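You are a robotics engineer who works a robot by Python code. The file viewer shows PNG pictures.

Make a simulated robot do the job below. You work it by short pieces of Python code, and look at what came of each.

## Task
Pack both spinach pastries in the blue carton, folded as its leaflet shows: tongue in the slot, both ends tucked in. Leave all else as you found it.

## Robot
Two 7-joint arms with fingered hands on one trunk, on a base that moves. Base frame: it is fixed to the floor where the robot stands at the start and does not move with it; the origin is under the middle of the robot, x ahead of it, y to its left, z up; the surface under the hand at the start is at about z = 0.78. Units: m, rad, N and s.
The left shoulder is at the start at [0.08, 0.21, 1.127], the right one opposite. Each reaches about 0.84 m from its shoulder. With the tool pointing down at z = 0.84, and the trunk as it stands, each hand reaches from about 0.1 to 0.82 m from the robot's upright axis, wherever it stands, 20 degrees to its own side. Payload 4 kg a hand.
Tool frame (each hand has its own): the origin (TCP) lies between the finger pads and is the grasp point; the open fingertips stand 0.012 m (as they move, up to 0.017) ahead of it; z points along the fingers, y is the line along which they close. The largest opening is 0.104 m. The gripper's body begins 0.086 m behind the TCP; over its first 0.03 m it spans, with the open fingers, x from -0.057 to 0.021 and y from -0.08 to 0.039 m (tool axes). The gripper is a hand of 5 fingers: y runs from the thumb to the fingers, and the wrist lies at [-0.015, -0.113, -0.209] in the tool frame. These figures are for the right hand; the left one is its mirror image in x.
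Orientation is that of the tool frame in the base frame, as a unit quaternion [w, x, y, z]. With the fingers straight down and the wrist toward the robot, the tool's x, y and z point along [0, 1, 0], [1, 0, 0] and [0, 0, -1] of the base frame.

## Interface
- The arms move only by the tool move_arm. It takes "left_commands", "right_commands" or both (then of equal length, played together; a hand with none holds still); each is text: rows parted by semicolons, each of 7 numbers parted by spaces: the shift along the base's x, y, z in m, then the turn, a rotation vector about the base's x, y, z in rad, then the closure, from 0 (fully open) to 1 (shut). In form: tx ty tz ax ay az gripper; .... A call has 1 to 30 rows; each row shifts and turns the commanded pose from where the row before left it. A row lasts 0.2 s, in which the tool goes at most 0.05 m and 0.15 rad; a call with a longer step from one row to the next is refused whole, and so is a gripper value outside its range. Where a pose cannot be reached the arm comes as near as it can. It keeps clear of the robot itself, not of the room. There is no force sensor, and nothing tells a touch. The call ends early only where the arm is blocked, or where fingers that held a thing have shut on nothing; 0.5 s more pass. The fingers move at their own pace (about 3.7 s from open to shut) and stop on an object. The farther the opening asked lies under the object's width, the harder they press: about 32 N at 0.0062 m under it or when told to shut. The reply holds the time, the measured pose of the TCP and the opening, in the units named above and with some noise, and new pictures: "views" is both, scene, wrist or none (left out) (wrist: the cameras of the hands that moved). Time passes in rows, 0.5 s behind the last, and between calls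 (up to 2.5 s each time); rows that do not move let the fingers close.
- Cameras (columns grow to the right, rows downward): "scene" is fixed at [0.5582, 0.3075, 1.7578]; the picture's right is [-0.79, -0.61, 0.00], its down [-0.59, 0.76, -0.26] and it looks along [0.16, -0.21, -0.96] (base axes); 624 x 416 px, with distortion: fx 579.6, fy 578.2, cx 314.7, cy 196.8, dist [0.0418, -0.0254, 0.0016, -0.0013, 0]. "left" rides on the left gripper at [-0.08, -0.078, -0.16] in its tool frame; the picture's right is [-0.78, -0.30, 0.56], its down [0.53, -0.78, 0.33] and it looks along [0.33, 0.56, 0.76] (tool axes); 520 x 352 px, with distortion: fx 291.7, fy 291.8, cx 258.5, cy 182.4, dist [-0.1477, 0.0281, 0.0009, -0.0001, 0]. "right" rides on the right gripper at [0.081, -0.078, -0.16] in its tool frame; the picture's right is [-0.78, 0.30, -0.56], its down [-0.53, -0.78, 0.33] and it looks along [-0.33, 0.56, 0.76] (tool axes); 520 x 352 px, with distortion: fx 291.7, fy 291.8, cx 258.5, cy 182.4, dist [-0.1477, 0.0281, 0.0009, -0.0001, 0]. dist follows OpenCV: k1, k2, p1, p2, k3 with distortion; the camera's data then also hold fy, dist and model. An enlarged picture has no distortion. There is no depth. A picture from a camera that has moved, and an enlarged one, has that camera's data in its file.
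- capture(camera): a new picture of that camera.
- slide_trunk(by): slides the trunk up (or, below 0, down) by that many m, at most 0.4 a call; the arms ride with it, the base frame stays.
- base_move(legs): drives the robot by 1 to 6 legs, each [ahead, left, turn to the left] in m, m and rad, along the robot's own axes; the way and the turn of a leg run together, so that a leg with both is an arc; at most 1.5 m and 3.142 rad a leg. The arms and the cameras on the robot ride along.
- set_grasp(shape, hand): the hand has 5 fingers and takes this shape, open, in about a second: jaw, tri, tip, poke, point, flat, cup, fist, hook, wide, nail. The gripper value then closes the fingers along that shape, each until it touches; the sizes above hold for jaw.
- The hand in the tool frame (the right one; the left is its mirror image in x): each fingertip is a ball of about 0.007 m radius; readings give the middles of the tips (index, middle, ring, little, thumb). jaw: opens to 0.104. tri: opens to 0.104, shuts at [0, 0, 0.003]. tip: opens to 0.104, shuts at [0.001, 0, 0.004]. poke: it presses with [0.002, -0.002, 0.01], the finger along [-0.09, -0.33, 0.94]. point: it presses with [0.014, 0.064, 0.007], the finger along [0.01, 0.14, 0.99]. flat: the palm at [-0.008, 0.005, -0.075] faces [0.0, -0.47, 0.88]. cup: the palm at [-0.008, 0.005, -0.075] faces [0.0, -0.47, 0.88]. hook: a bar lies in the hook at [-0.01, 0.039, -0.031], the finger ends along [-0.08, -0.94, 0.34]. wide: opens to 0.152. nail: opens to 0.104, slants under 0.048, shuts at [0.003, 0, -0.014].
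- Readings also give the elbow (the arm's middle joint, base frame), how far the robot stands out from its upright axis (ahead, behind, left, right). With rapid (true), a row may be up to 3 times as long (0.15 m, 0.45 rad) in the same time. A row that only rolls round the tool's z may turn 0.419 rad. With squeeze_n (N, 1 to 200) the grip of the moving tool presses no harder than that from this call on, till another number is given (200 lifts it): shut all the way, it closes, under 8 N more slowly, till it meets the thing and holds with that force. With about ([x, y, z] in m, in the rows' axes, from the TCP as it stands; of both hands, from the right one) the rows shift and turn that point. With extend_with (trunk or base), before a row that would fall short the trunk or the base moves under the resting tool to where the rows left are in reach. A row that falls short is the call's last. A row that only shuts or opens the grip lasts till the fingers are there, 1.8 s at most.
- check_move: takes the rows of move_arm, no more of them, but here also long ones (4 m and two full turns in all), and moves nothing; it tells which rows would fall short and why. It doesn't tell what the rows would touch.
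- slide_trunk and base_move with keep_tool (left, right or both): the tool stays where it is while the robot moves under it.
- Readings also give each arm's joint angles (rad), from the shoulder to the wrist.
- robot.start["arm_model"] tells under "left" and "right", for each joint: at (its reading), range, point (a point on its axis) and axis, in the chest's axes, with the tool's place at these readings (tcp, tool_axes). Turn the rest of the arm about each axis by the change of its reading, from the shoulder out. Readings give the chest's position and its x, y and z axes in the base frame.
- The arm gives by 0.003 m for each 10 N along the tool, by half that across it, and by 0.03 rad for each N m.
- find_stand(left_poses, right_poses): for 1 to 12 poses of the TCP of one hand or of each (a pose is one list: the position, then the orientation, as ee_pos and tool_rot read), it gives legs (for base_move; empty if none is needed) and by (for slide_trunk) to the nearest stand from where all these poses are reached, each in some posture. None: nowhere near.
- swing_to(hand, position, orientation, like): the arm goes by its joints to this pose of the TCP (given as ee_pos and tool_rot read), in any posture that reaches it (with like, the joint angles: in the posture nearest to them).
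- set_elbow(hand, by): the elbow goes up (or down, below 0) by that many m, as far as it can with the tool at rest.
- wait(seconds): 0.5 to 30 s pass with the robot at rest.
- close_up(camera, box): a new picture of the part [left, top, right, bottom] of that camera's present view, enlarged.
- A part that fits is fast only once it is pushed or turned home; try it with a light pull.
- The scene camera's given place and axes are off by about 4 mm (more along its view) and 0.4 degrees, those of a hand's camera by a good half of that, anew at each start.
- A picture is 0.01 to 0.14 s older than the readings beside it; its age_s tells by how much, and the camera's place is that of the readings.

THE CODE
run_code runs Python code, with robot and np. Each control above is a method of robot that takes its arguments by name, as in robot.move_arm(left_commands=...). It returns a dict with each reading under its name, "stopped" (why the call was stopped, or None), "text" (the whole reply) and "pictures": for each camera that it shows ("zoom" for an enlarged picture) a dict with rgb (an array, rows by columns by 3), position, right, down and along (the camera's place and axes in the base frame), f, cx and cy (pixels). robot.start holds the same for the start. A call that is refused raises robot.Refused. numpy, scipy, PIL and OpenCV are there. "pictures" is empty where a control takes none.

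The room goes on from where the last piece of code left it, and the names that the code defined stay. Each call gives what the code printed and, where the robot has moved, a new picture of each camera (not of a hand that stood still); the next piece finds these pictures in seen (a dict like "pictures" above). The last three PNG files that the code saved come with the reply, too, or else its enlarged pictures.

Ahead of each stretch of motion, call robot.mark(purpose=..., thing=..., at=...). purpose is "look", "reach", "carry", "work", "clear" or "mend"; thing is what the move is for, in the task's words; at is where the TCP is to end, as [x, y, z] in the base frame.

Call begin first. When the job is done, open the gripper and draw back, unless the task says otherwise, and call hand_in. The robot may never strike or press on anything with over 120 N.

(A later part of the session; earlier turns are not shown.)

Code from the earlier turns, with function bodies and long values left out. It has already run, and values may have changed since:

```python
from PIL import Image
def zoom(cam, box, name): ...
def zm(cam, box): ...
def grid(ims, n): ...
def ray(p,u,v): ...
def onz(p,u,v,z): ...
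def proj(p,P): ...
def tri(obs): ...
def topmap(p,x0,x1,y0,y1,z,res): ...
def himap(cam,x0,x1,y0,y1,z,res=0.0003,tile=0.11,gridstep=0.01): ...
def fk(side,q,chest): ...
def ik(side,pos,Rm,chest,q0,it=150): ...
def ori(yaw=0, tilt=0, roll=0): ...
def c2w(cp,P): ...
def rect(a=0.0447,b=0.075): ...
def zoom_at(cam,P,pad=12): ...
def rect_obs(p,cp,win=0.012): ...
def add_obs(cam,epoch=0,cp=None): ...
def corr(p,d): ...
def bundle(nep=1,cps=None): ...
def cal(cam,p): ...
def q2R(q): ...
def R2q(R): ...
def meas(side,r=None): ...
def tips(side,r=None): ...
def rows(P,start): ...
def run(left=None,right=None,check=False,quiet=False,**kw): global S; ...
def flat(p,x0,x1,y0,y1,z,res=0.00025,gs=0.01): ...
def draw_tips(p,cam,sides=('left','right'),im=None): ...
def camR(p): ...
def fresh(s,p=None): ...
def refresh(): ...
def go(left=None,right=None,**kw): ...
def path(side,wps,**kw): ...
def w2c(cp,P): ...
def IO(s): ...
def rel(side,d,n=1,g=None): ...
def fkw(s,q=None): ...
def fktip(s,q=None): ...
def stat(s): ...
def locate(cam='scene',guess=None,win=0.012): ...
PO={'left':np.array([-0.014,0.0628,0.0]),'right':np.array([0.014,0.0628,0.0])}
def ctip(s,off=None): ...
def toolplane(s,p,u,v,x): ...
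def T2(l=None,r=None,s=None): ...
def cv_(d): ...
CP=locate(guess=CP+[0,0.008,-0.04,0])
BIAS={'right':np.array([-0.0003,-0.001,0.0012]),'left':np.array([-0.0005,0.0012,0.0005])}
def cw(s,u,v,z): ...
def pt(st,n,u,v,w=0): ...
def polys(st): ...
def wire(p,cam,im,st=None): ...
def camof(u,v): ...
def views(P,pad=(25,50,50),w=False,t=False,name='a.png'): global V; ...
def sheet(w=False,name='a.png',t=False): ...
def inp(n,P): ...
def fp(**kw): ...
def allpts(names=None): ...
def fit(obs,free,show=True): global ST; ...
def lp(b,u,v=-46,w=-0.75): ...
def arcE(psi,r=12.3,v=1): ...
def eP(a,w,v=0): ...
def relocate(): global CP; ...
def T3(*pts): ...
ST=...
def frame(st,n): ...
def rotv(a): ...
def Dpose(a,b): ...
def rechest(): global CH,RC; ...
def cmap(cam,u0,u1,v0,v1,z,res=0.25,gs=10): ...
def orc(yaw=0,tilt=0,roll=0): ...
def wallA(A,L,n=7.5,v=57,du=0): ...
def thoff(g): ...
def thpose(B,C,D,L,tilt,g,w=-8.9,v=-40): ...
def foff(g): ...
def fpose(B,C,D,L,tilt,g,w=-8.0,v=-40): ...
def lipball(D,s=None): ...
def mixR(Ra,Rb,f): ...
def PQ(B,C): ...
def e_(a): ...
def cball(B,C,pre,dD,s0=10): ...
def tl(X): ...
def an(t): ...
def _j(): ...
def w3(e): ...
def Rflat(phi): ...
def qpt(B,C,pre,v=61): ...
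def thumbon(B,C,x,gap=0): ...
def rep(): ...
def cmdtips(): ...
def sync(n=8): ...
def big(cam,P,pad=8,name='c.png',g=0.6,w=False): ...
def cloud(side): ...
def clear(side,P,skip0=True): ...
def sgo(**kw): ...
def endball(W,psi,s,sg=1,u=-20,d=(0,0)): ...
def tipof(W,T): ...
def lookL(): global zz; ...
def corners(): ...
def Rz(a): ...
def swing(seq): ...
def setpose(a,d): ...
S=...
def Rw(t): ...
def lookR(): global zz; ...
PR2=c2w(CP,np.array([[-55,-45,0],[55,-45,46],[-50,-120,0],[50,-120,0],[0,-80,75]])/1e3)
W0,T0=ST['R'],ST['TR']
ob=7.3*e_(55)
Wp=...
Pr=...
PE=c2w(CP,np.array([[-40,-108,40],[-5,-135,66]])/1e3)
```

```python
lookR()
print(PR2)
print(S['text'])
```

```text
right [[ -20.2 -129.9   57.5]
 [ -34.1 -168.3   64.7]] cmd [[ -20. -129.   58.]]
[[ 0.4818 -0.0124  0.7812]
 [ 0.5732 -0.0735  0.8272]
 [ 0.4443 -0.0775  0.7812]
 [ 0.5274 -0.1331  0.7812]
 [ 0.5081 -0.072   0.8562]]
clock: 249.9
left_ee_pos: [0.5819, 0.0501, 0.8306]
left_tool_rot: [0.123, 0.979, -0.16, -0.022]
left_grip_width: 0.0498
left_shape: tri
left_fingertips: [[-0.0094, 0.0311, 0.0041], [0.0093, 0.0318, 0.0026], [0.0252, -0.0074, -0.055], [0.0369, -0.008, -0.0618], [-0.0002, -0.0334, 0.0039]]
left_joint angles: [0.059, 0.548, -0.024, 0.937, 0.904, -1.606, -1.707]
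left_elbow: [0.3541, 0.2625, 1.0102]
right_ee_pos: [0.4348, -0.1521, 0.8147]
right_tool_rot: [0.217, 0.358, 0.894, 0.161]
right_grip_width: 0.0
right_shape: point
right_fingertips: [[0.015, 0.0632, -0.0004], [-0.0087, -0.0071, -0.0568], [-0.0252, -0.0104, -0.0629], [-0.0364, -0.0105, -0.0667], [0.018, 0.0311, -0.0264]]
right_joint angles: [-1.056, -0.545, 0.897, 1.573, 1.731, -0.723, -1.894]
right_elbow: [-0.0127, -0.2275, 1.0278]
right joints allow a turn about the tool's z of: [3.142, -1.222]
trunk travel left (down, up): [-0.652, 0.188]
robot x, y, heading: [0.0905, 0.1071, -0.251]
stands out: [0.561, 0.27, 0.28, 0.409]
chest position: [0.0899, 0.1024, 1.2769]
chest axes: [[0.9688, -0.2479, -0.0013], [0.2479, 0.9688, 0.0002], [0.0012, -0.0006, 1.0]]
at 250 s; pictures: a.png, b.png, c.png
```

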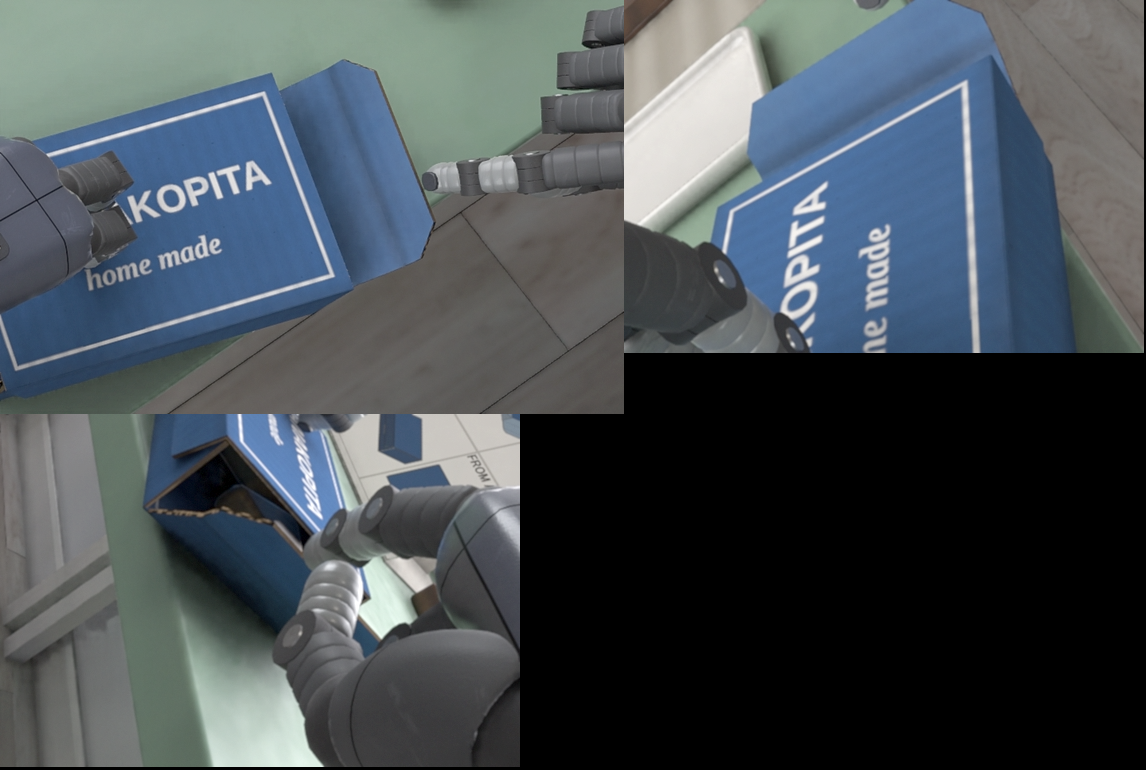

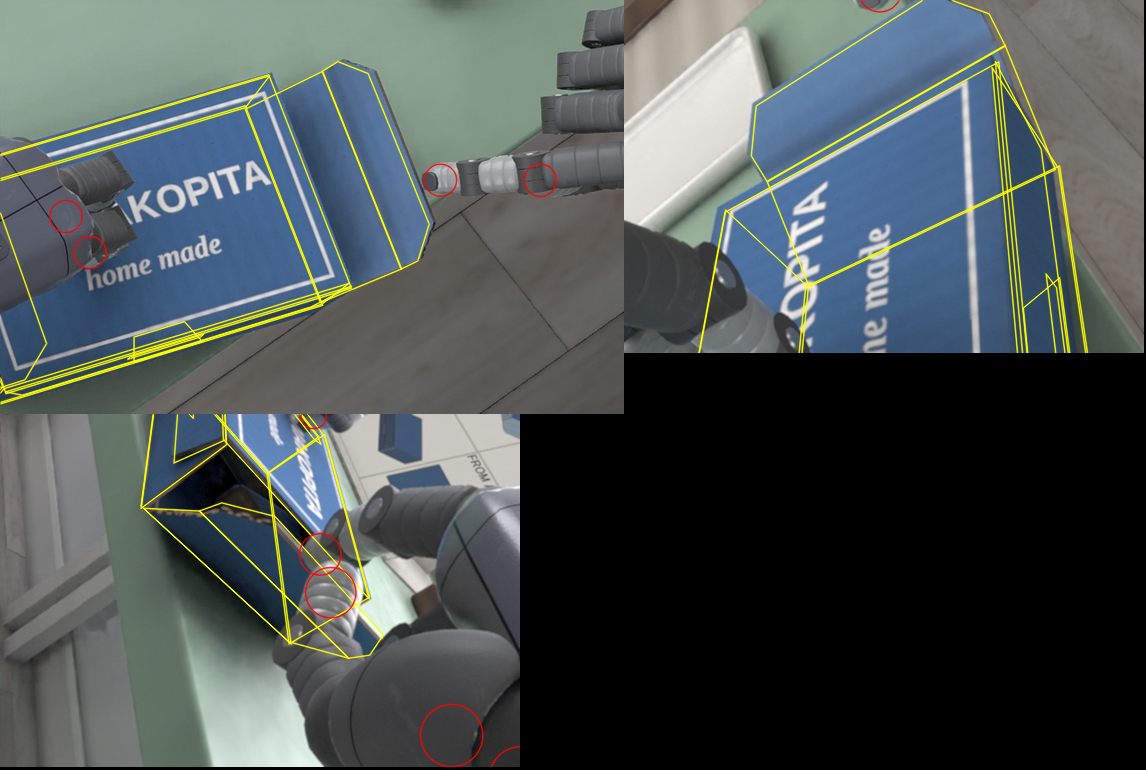

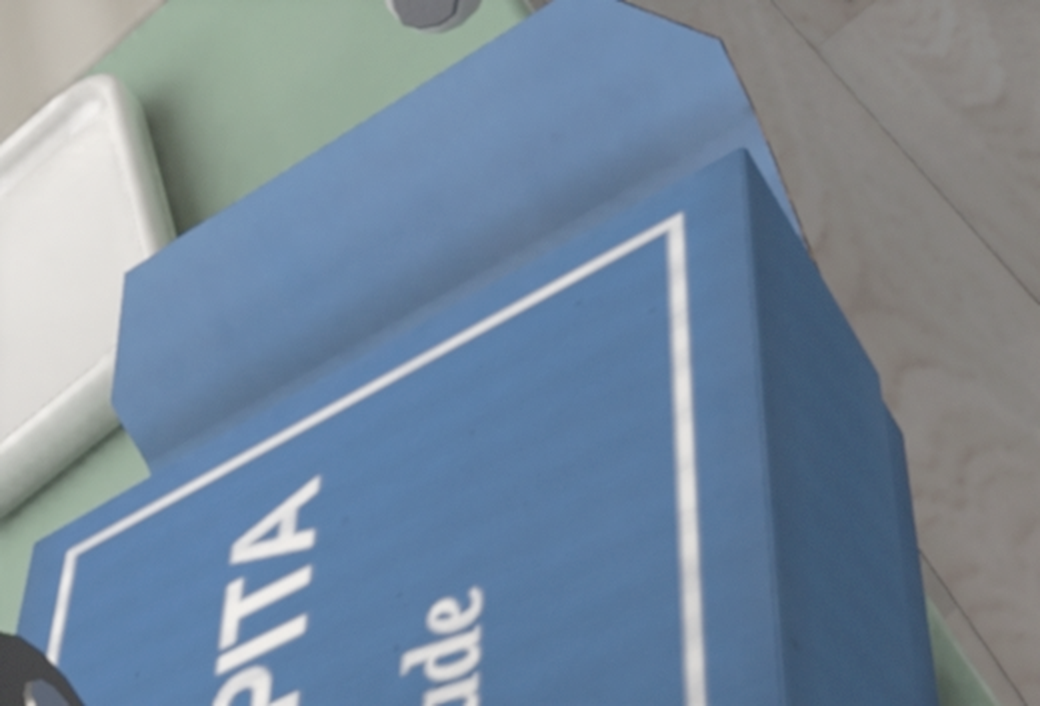

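```python
robot.mark(purpose='work',thing='right end tuck of the blue carton',at=list(cw('right',-20,-124.3,52)-Rw(-24)@PO['right']))
P=path('right',[(cw('right',-20,-124.3,52.0),None,None,0.003)])
print(len(P)); clear('right',P)
sgo(right=P); lookR()
```

```text
23
[ -20. -127.   58.] t52(0) f51(0) b42(0)
[ -20. -124.   59.] t53(0) f52(0) b39(0)
[ -21. -121.   60.] t54(0) f53(0) b37(0)
[ -21. -119.   60.] t55(0) f53(0) b34(0)
[ -21. -116.   61.] t56(0) f54(0) b32(0)
[ -22. -113.   62.] t56(0) f55(0) b30(0)
[ -22. -110.   63.] t57(0) f56(0) b28(0)
[ -22. -108.   63.] t58(0) f56(0) b26(0)
[ -23. -105.   64.] t59(0) f57(0) b24(0)
[ -23. -102.   65.] t59(0) f58(0) b22(0)
[-23. -99.  66.] t60(0) f59(0) b20(0)
[-24. -96.  66.] t61(0) f59(0) b19(0)
[-24. -94.  67.] t62(0) f60(0) b18(0)
[-24. -91.  68.] t62(0) f61(0) b17(0)
[-25. -88.  69.] t63(0) f62(0) b17(0)
[-25. -85.  69.] t64(0) f62(0) b17(0)
[-26. -83.  70.] t65(0) f63(0) b17(0)
[-26. -80.  71.] t66(0) f64(0) b18(0)
[-26. -77.  72.] t66(0) f65(0) b19(0)
[-27. -74.  73.] t67(0) f66(0) b20(0)
[-27. -71.  73.] t68(0) f66(0) b20(0)
[-27. -69.  74.] t69(0) f67(0) b21(0)
[-28. -66.  75.] t69(0) f68(0) b22(0)
right t 255.0 cmd tip [ 0.4934 -0.039   0.8563] | cam-cmd [ 0.9 -0.4 -0.2] | fk-cmd [-0.8  1.   1.6] | idx [0.015, 0.0632, -0.0004] th [0.018, 0.0311, -0.0264] w 0.0 chest [-0.1 -2.9 -0.8]
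right [[ -27.8  -65.3   74.9]
 [ -41.7 -103.6   82.1]] cmd [[-28.3 -65.   75.6]]
at 255 s; pictures: scene, right, a.png, b.png, c.png
```

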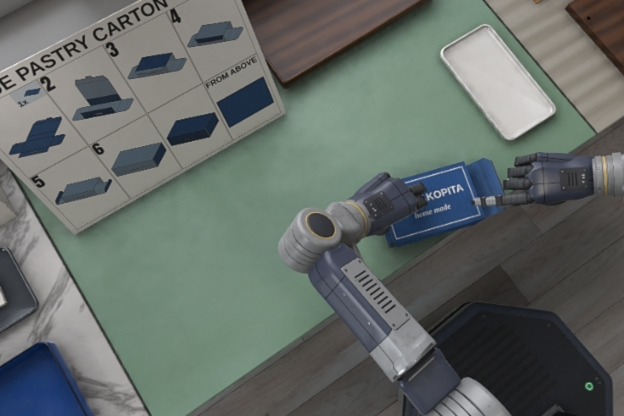

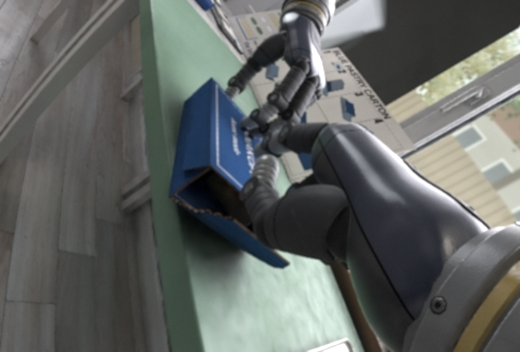

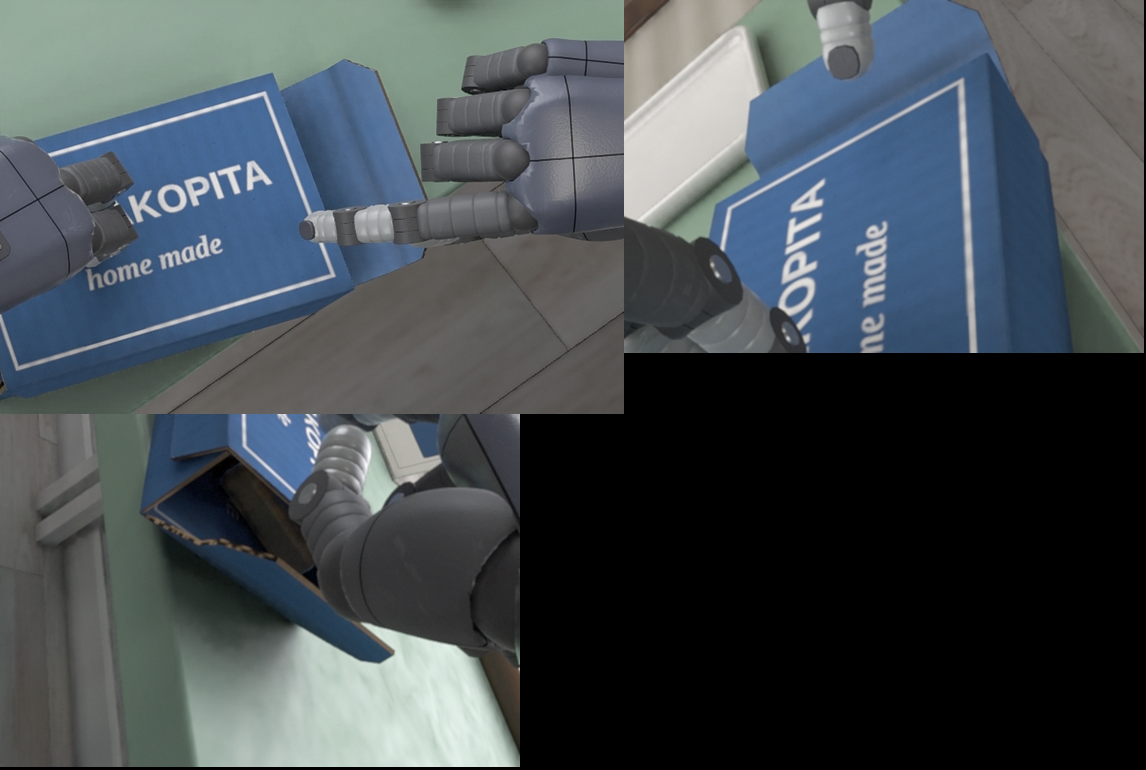

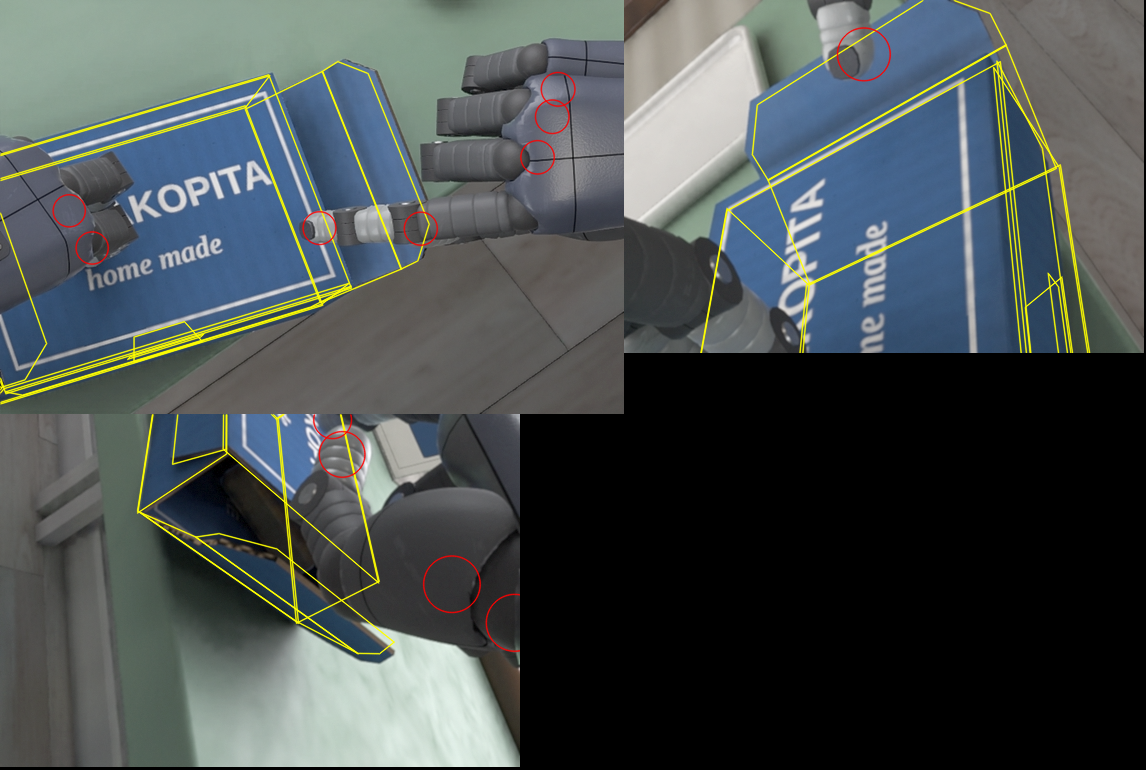

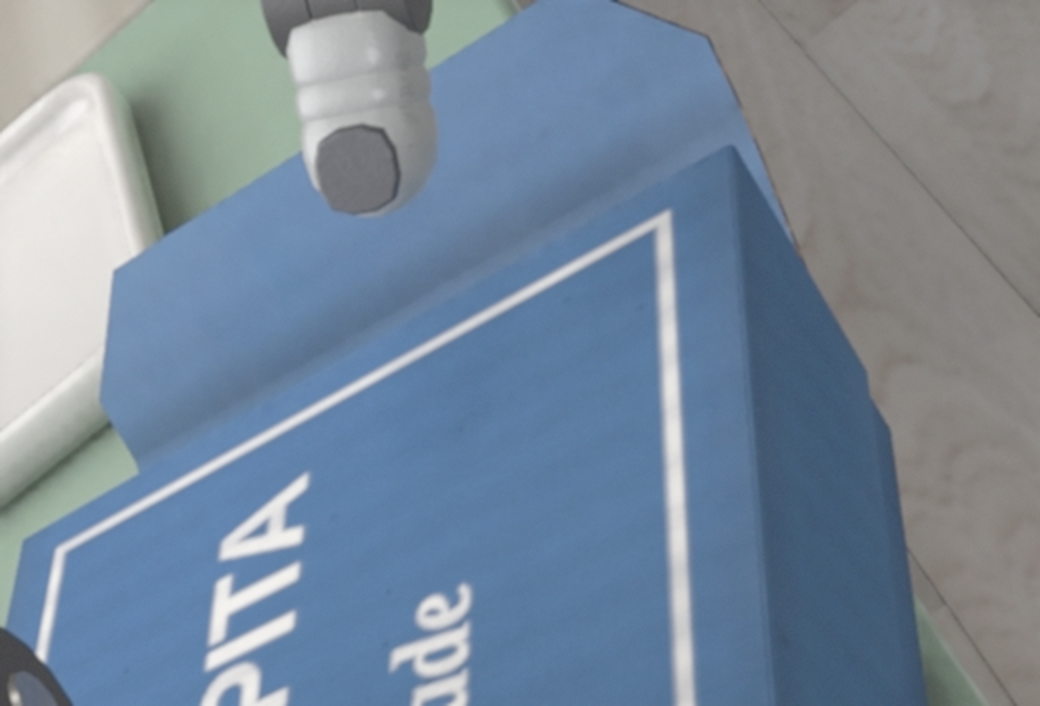

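```python
def rp(wps,u=-20):
    # waypoints: (|v|, z, tilt or None, step mm)
    return path('right',[(cw('right',u,-w[0],w[1]),None if w[2] is None else Rw(w[2]),None,w[3]/1000.) for w in wps],off=PO['right'])
P=rp([(120,64,None,14),(129,60,None,6),(128.5,57.3,None,3),(124.3,52.0,None,2.5)])
print(len(P)); clear('right',P)
run(right=P,check=True);
```

```text
11
[-26. -77.  73.] t67(0) f66(0) b20(0)
[-24. -88.  70.] t65(0) f63(0) b18(0)
[-23. -99.  68.] t62(0) f61(0) b22(0)
[ -21. -110.   66.] t60(0) f59(0) b29(0)
[ -19. -121.   63.] t58(0) f56(0) b37(0)
[ -19. -125.   61.] t56(0) f54(0) b41(0)
[ -19. -130.   59.] t54(0) f52(0) b45(0)
[ -19. -129.   56.] t51(0) f49(0) b43(0)
[ -19. -128.   55.] t49(0) f48(0) b42(0)
[ -19. -127.   53.] t47(0) f46(0) b40(0)
[ -19. -125.   51.] t46(0) f44(0) b38(0)
every row is in reach
right fingertips at the last pose, as now bent (base frame): [[0.467, -0.093, 0.833], [0.413, -0.165, 0.857], [0.418, -0.18, 0.866], [0.424, -0.189, 0.872], [0.432, -0.116, 0.841]]
at 255 s; pictures: scene
```

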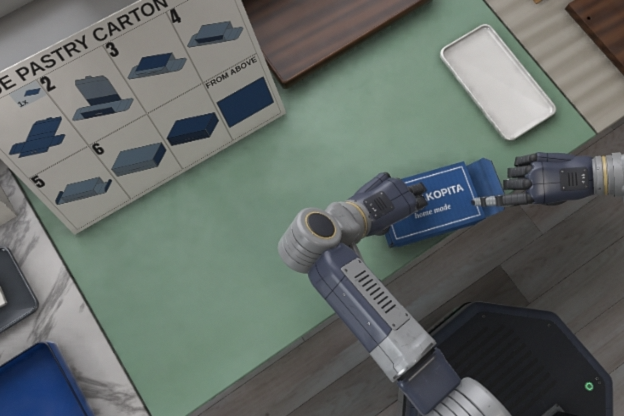

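```python
robot.mark(purpose='mend',thing='right end tuck of the blue carton',at=[float(x) for x in P[-1][0]])
sgo(right=P); lookR()
```

```text
right t 257.5 cmd tip [ 0.4663 -0.0924  0.8326] | cam-cmd [-0.3  0.4  1.3] | fk-cmd [-0.6  0.8  3.6] | idx [0.015, 0.0632, -0.0004] th [0.018, 0.0311, -0.0264] w 0.0 chest [-0.7 -2.3 -0.5]
right [[ -20.9 -124.6   52.7]
 [ -34.8 -162.9   59.7]] cmd [[ -20.  -124.3   52. ]]
at 258 s; pictures: scene, right, a.png, b.png, c.png
```

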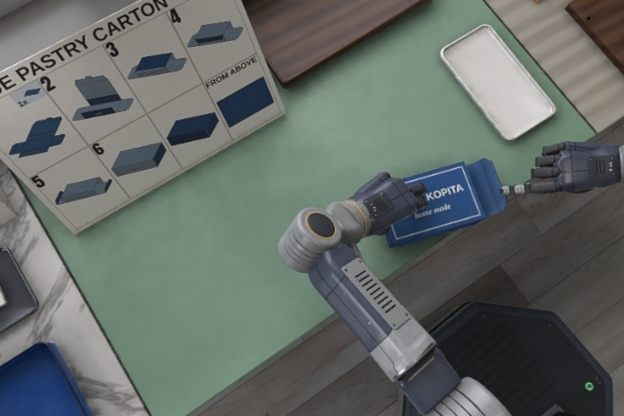

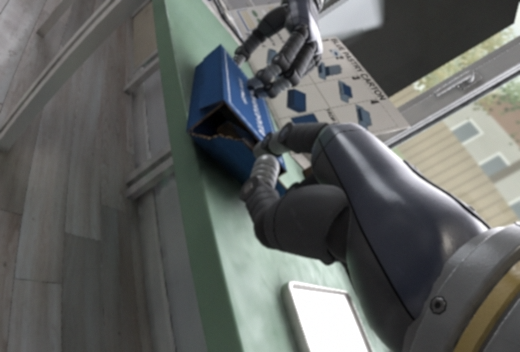

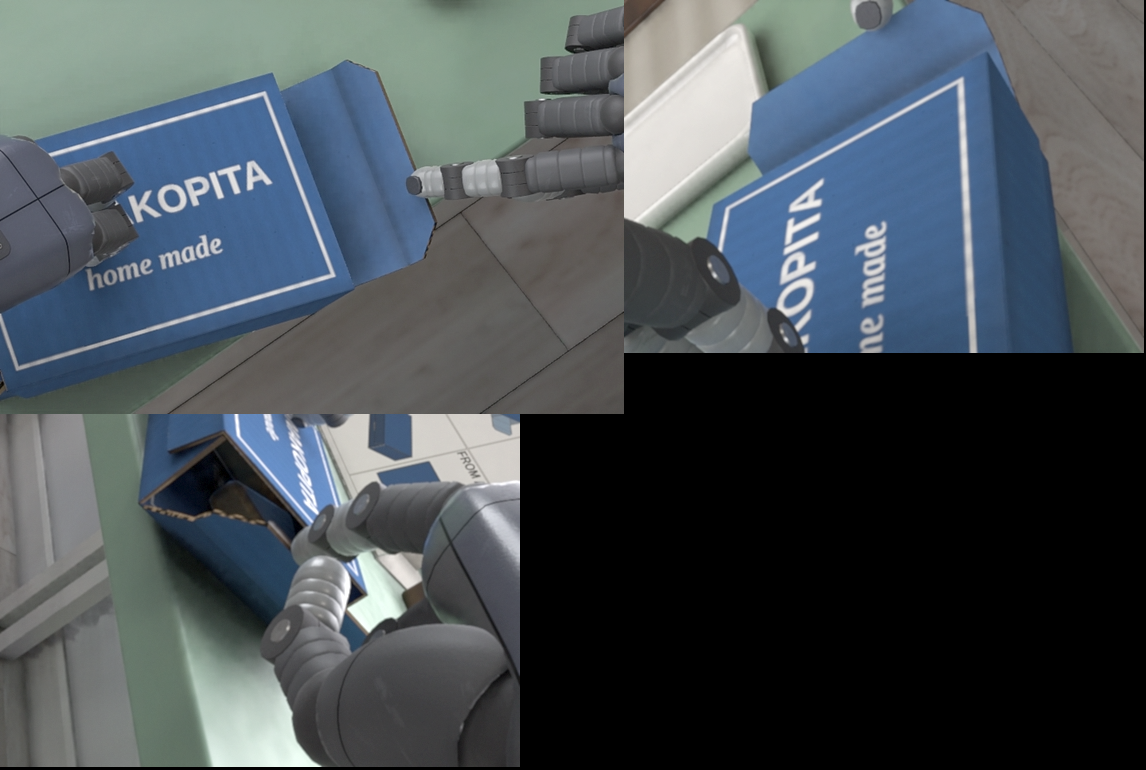

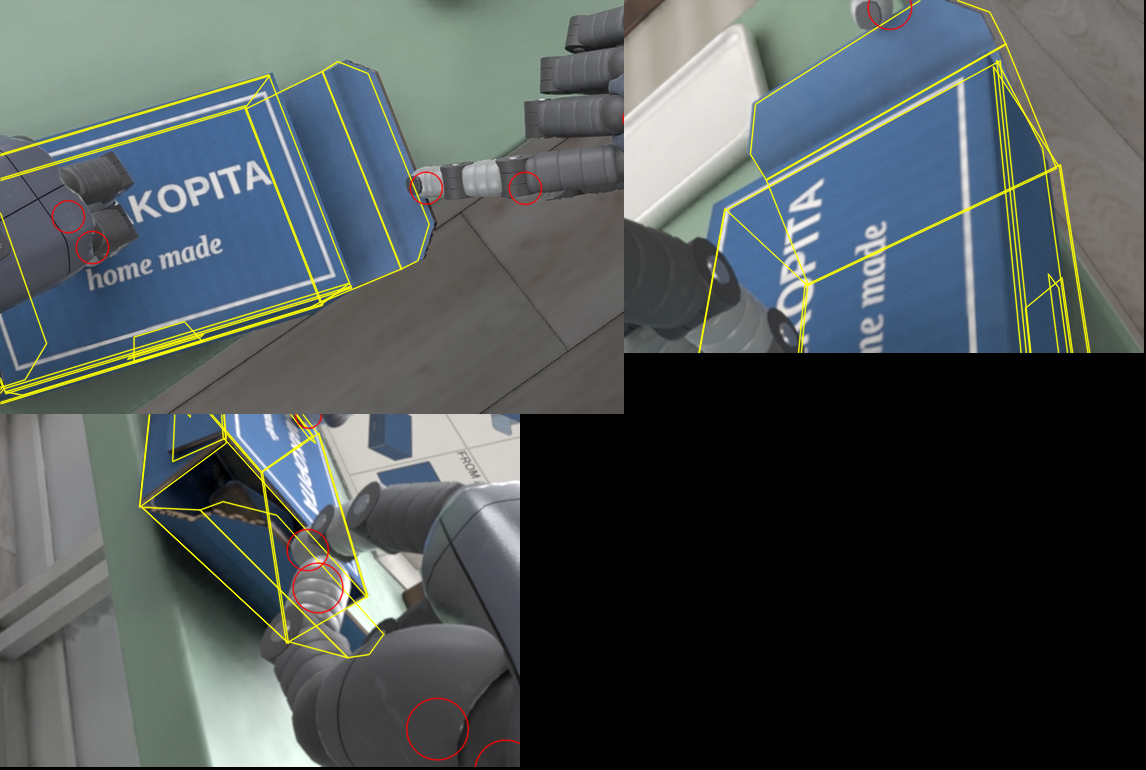

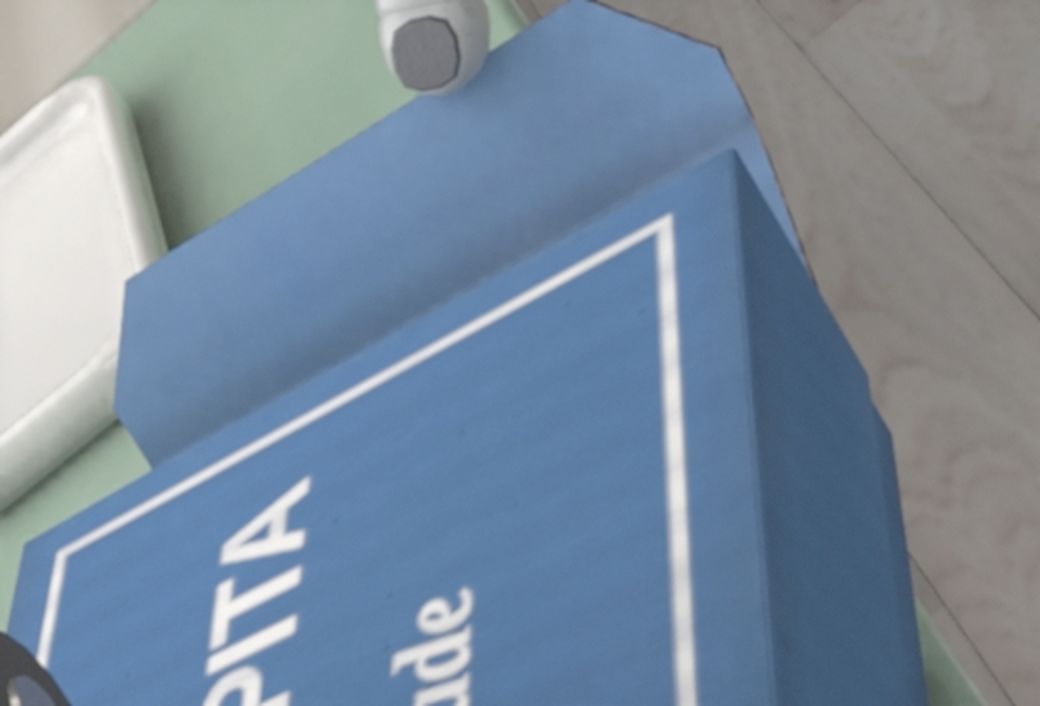

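```python
zz=big('right',c2w(CP,np.array([[-50,-80,0],[-50,-125,50],[-20,-128,62],[-50,-80,46],[-10,-128,40]])/1e3),6)
```

```text
at 258 s; pictures: c.png
```

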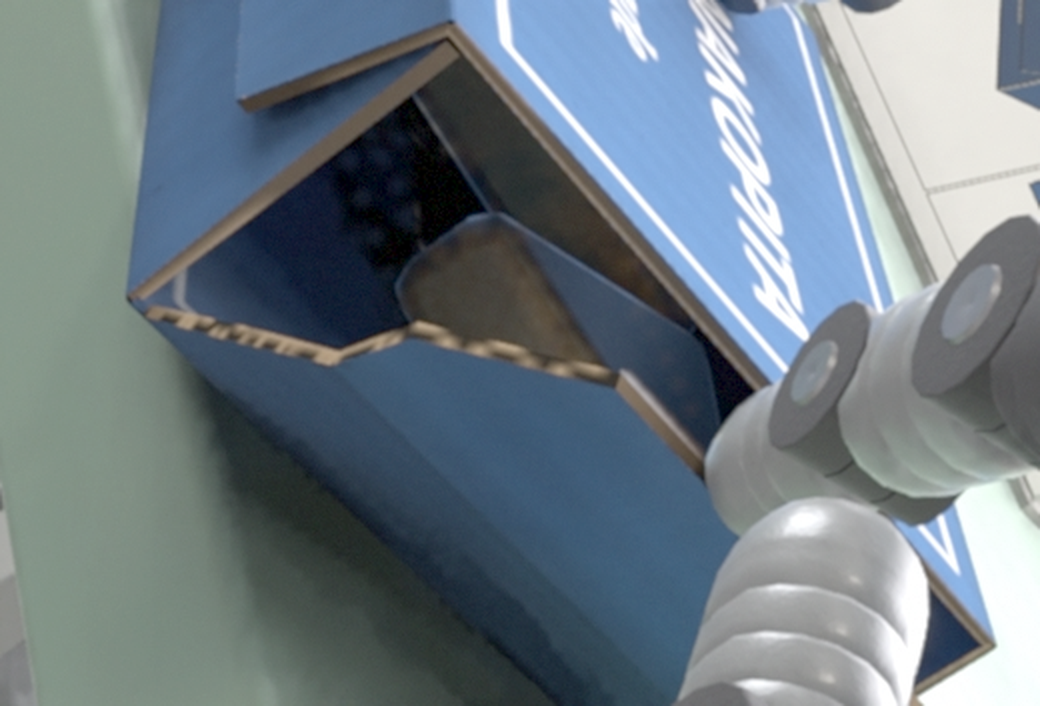

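```python
fit([('TR',36.3,-147,377,71),('TR',48.5,-133,347,60),('TR',-36.3,-147,435,225),('TR',-48.5,-133,424,258),('C',95.9,-80,-1.4,272,73),('C',198.3,-80,-1.4,353,287),
('TR',36.3,-147,752,104),('TR',48.5,-133,750,151),('TR',-48.5,-133,981,13),('C',198.3,-80,-1.4,991,53),('C',95.9,-80,-1.4,713,201),
('TR',-36.3,-147,268,522),('TR',-48.5,-133,215,510),('C',198.3,-80,-1.4,224,434),('C',95.9,-80,-1.4,365,596)],['x','y','yaw','R','TR'])
e=tipof(ST['R'],ST['TR']); b=np.abs((w2c(CP,tips('right'))*1e3)[0][1:]); print(e,b,np.hypot(*(b-e)),np.degrees(np.arctan2(*(b-e)[::-1])))
```

```text
x=0.554(0.00053)  y=-0.003634(0.00046)  yaw=-35.33(0.27)  R=39.01(1.1)  TR=25.45(2.9) | res mm [1.  0.9 0.9 0.7 0.7 0.9 1.1 0.6 1.  1.2 1.1 0.4 0.6 0.2 0.9] cam [ 1.4  0.5 -0.3  1.5  4.4  1.   0.2  0.9 -1.3 -1.3  3.9 -1.2]
[123.417   48.2919] [122.9925  52.7015] 4.430037959786192 95.4990192607532
at 258 s; pictures: b.png
```

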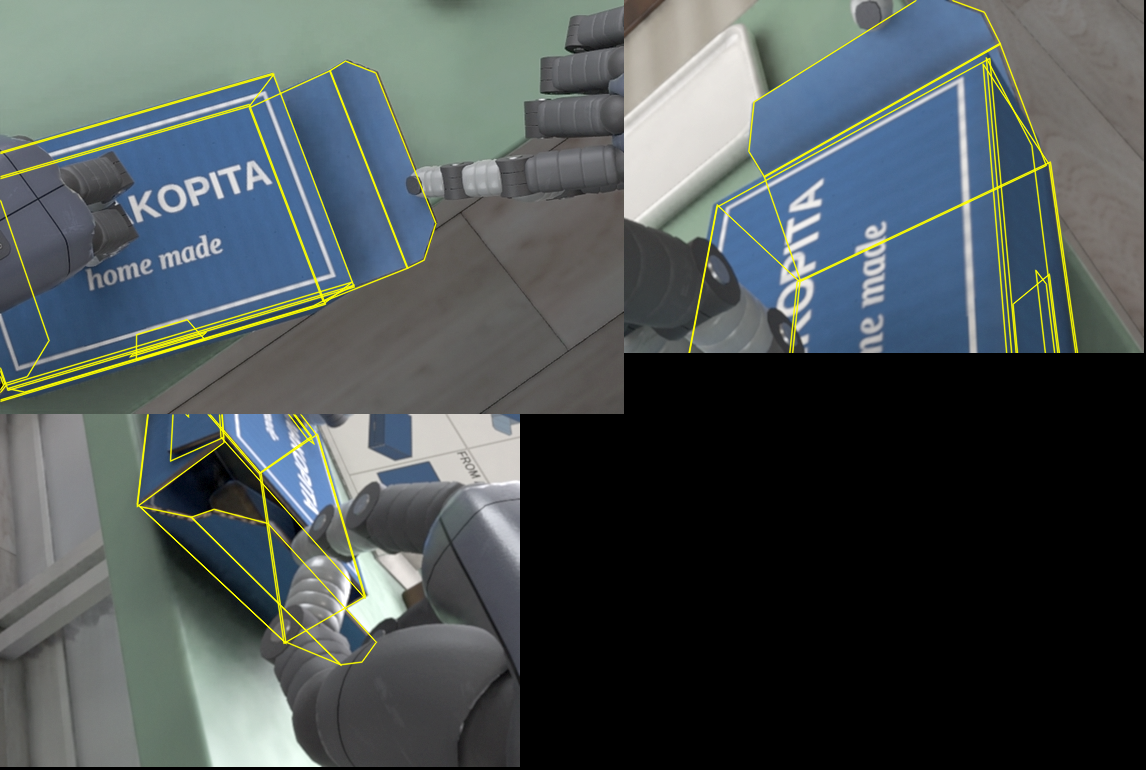

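```python
def raydir(z,px,py):
    d=np.array(z['along'])+np.array(z['right'])*(px-z['cx'])/z['f']+np.array(z['down'])*(py-z['cy'])/z['f']; return d/np.linalg.norm(d)
bw=tips('right')[0]
ZZ={}
ims=[]
for c in ('scene','left','right'):
    z=zoom_at(c,np.array([bw+[0.012,0,0],bw-[0.012,0,0],bw+[0,0.012,0],bw-[0,0.012,0],bw+[0,0,0.012],bw-[0,0,0.012]]),8); ZZ[c]=z
    pc=(w2c(CP,np.array(z['position'])[None])*1e3)[0]; bc=(w2c(CP,bw[None])*1e3)[0]; d=pc-bc
    print(c,pc.round(0),'elev',np.degrees(np.arctan2(d[2],-d[1])).round(1),'mm/px',(np.linalg.norm(d)/z['f']).round(4),'depth',((bw-np.array(z['position']))@np.array(z['along'])*1e3).round(1),z['rgb'].shape,z['f'],z['cx'],z['cy'])
    im=(255*(z['rgb']/255.)**0.6).astype(np.uint8); ims.append(im)
H=max(i.shape[0] for i in ims); Wd=sum(i.shape[1] for i in ims)
sh=np.zeros((H,Wd,3),np.uint8); x=0
for i in ims: sh[:i.shape[0],x:x+i.shape[1]]=i; x+=i.shape[1]
Image.fromarray(sh).save('c.png')
```

```text
scene [-177.  256.  977.] elev 112.3 mm/px 0.1159 depth 959.4 (414, 624, 3) 8722.5 -2573.8 272.4
left [-115.  147.  187.] elev 153.6 mm/px 0.1099 depth 292.1 (353, 520, 3) 2871.6 -34.5 1318.8
right [-145. -300.  108.] elev 17.4 mm/px 0.0938 depth 221.9 (353, 520, 3) 2376.4 214.6 413.1
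at 258 s; pictures: c.png
```

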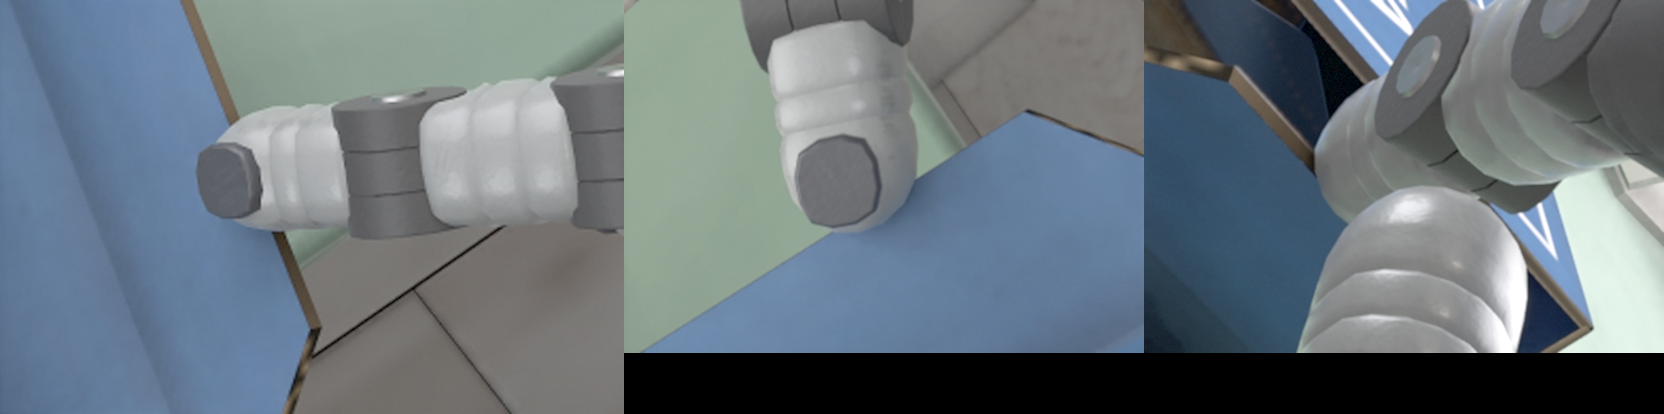

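```python
def eb(W,T,dr,wu=0):
    b=tipof(W,T)+6.2*e_(dr)-np.array([1.0,2.4])-wu*e_(60); return b
print((w2c(CP,ctip('right')+BIAS['right'])*1e3).round(1), eb(39,25.5,87))
wp=[(*eb(39.5,28,74,0.4),-37,3),(*eb(40,33,61,1.0),-50,3),(*eb(41,48,61,1.5),None,2.5)]
print(np.round([w[:2] for w in wp],1))
P=rp(wp,u=-19.5); print(len(P)); clear('right',P); run(right=P,check=True);
```

```text
[[ -19.8 -122.7   52. ]] [122.7274  52.0876]
[[122.5  52.3]
 [121.   52.4]
 [113.4  53.6]]
8
[ -19. -123.   51.] t46(0) f44(0) b37(0)
[ -19. -123.   52.] t46(0) f44(1) b37(0)
[ -19. -123.   52.] t41(2) f40(1) b36(0)
[ -19. -122.   52.] t35(2) f35(1) b35(0)
[ -19. -120.   52.] t35(2) f35(1) b33(0)
[ -19. -118.   52.] t35(2) f35(1) b32(0)
[ -19. -116.   52.] t35(2) f35(1) b30(0)
[ -19. -114.   53.] t34(2) f35(1) b28(0)
every row is in reach
right fingertips at the last pose, as now bent (base frame): [[0.472, -0.086, 0.834], [0.418, -0.159, 0.817], [0.422, -0.176, 0.821], [0.426, -0.187, 0.825], [0.438, -0.108, 0.825]]
at 258 s; pictures: scene
```

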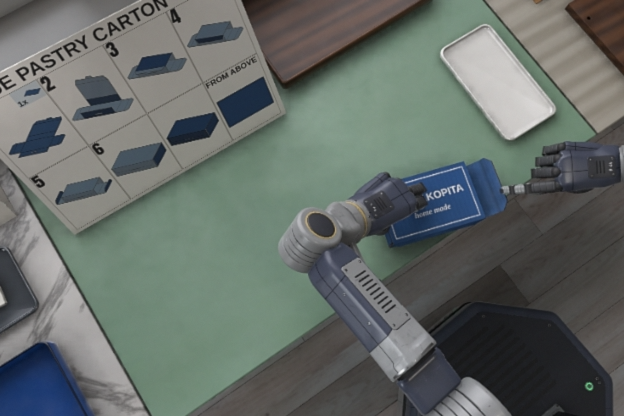

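```python
wp=[]
for f in np.linspace(0,1,8)[1:]:
    wp.append((*eb(39+0.5*f,25.5+7.5*f,87-26*f,1.3*f),-24-26*f,4))
P=rp(wp,u=-19.5); print(len(P))
robot.mark(purpose='work',thing='right end tuck of the blue carton',at=[float(x) for x in P[-1][0]])
def tipviews(name='c.png'):
    global ZZ
    bw=tips('right')[0]; ZZ={}; ims=[]
    for c in ('scene','left','right'):
        try: z=zoom_at(c,bw+np.r_[np.eye(3),-np.eye(3)]*0.014,8)
        except Exception as e: continue
        ZZ[c]=z
        pc=(w2c(CP,np.array(z['position'])[None])*1e3)[0]; bc=(w2c(CP,bw[None])*1e3)[0]; d=pc-bc
        print(c,pc.round(0),'elev',np.degrees(np.arctan2(d[2],-d[1])).round(1),'mm/px',(((bw-np.array(z['position']))@np.array(z['along']))*1e3/z['f']).round(4))
        ims.append((255*(z['rgb']/255.)**0.6).astype(np.uint8))
    H=max(i.shape[0] for i in ims); sh=np.zeros((H,sum(i.shape[1] for i in ims),3),np.uint8); x=0
    for i in ims: sh[:i.shape[0],x:x+i.shape[1]]=i; x+=i.shape[1]
    Image.fromarray(sh).save(name)
def lookT():
    views(PR2,pad=(20,20,20),name='a.png')
    print('right',(w2c(CP,tips('right'))*1e3).round(1)[[0,4]],'cmd',(w2c(CP,ctip('right')+BIAS['right'])*1e3).round(1)); tipviews()
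sgo(right=P); lookT()
```

```text
7
right t 259.3 cmd tip [ 0.4673 -0.0915  0.8326] | cam-cmd [-0.1  0.8  1.2] | fk-cmd [-1.  2.  2.] | idx [0.015, 0.0632, -0.0004] th [0.018, 0.0311, -0.0264] w 0.0 chest [-0.3 -1.9 -0.6]
right [[ -20.5 -121.3   52.6]
 [ -34.1 -159.1   42.5]] cmd [[ -19.5 -121.3   51.8]]
scene [-177.  256.  977.] elev 112.2 mm/px 0.1158
left [-115.  147.  186.] elev 153.5 mm/px 0.1108
right [-144. -305.   27.] elev -7.8 mm/px 0.0934
at 259 s; pictures: scene, right, a.png, c.png
```

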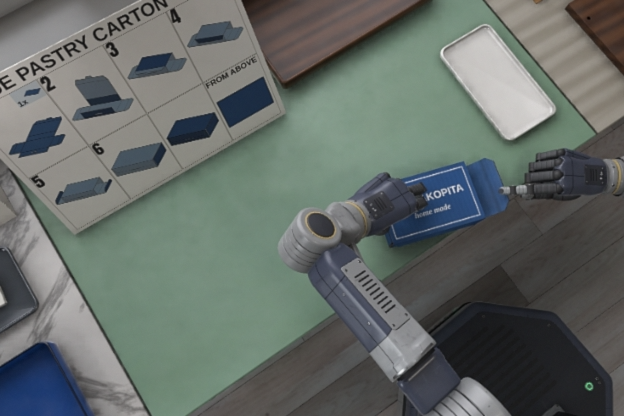

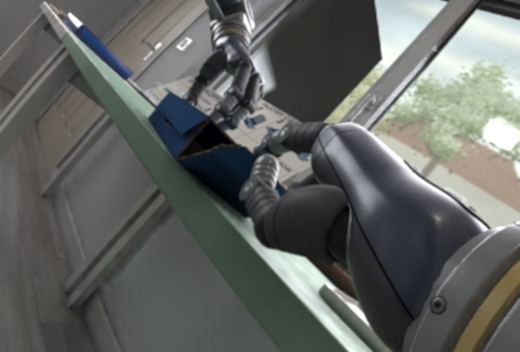

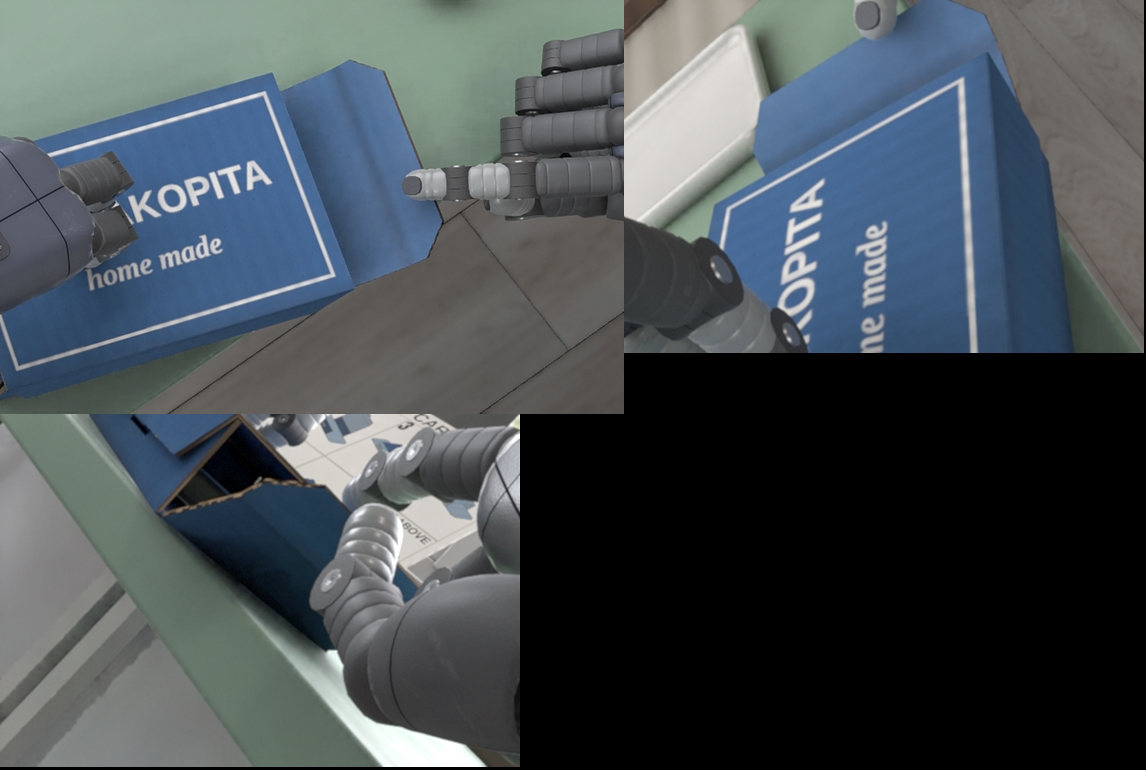

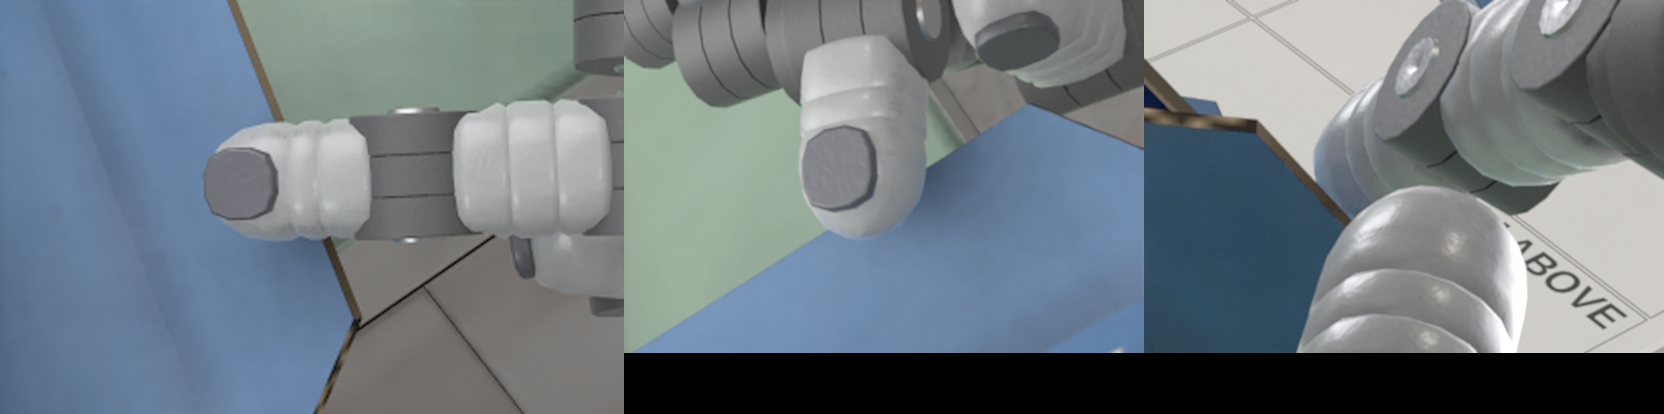

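```python
TO=np.array([0.001,0,0.004])
def tp(wps,u=-10,start=None):
    kw={} if start is None else {'start':start}
    return path('right',[(cw('right',u,-w[0],w[1]),None if w[2] is None else Rw(w[2]),w[3],w[4]/1000.) for w in wps],off=TO,**kw)
print(PO)
P1=rp([(121,63,-46,6)],u=-19.5)
P1+=tp([(125,70,-12,None,20)],start=P1[-1])
print(len(P1)); clear('right',P1)
P2=tp([(119,44.5,None,None,10),(121,30,None,None,10),(117,20,None,None,10)],start=P1[-1])
run(right=P1+P2,check=True);
```

```text
{'left': array([-0.014 ,  0.0628,  0.    ]), 'right': array([0.014 , 0.0628, 0.    ])}
7
[ -19. -122.   57.] t40(2) f42(1) b36(0)
[ -19. -122.   62.] t47(2) f48(1) b38(0)
[ -19. -109.   68.] t56(2) f55(2) b29(0)
[-19. -96.  72.] t66(2) f62(2) b24(0)
[-19. -85.  76.] t71(0) f69(0) b24(0)
[-19. -74.  80.] t75(0) f73(0) b27(0)
[-19. -64.  84.] t78(0) f77(0) b31(0)
every row is in reach
right fingertips at the last pose, as now bent (base frame): [[0.506, -0.039, 0.816], [0.457, -0.105, 0.858], [0.464, -0.117, 0.868], [0.47, -0.125, 0.876], [0.473, -0.059, 0.832]]
at 259 s; pictures: scene
```

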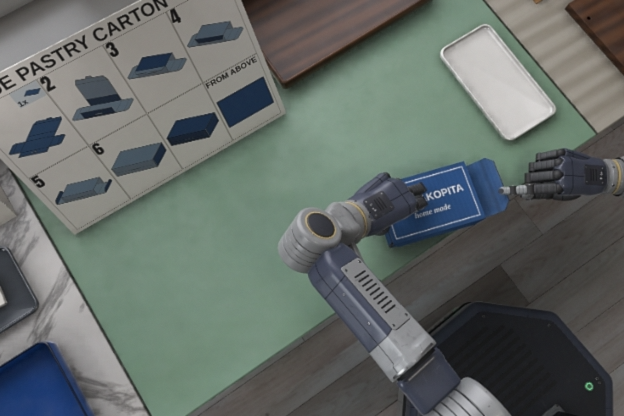

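```python
robot.mark(purpose='reach',thing='right end tuck of the blue carton',at=[float(x) for x in P2[2][0]])
sgo(right=P1)
S=robot.set_grasp(shape='tip',hand='right'); print(S['stopped'],S['right_fingertips'])
P=tp([(124.5,68,None,0.4,10),(124,66,None,0.78,10)])
P+= [P[-1]]*9
sgo(right=P,squeeze_n=10); print(S['right_fingertips'],S['right_grip_width'])
views(PR2,pad=(20,20,20),name='a.png'); print((w2c(CP,tips('right'))*1e3).round(1))
```

```text
right t 261.3 cmd tip [ 0.501  -0.0439  0.8652] | cam-cmd [0.1 1.4 1.2] | fk-cmd [-0.8  1.5  2.8] | idx [0.015, 0.0632, -0.0004] th [0.018, 0.0311, -0.0264] w 0.0 chest [-0.5 -2.2 -0.7]
None [[0.0012, 0.0581, 0.0024], [-0.0094, -0.0039, -0.048], [-0.0258, -0.0079, -0.0563], [-0.0354, -0.0089, -0.0634], [0.0015, -0.0561, 0.0028]]
right t 264.9 cmd tip [ 0.4856 -0.0876  0.8508] | cam-cmd [-0.9 -0.5  0.9] | fk-cmd [-0.7  1.1  2.7] | idx [0.0, 0.0174, 0.0041] th [-0.0004, -0.0185, 0.0035] w 0.0214 chest [-0.2 -2.1 -0.7]
[[0.0, 0.0174, 0.0041], [-0.0089, -0.0037, -0.0468], [-0.0244, -0.0065, -0.0547], [-0.035, -0.0081, -0.0616], [-0.0004, -0.0185, 0.0035]] 0.0214
[[  -7.8 -109.    70.5]
 [ -18.1 -141.3  114.9]
 [  -6.4 -147.8  126.3]
 [   1.1 -152.2  135.6]
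 [  -9.8 -143.9   62.5]]
at 265 s; pictures: scene, right, a.png
```

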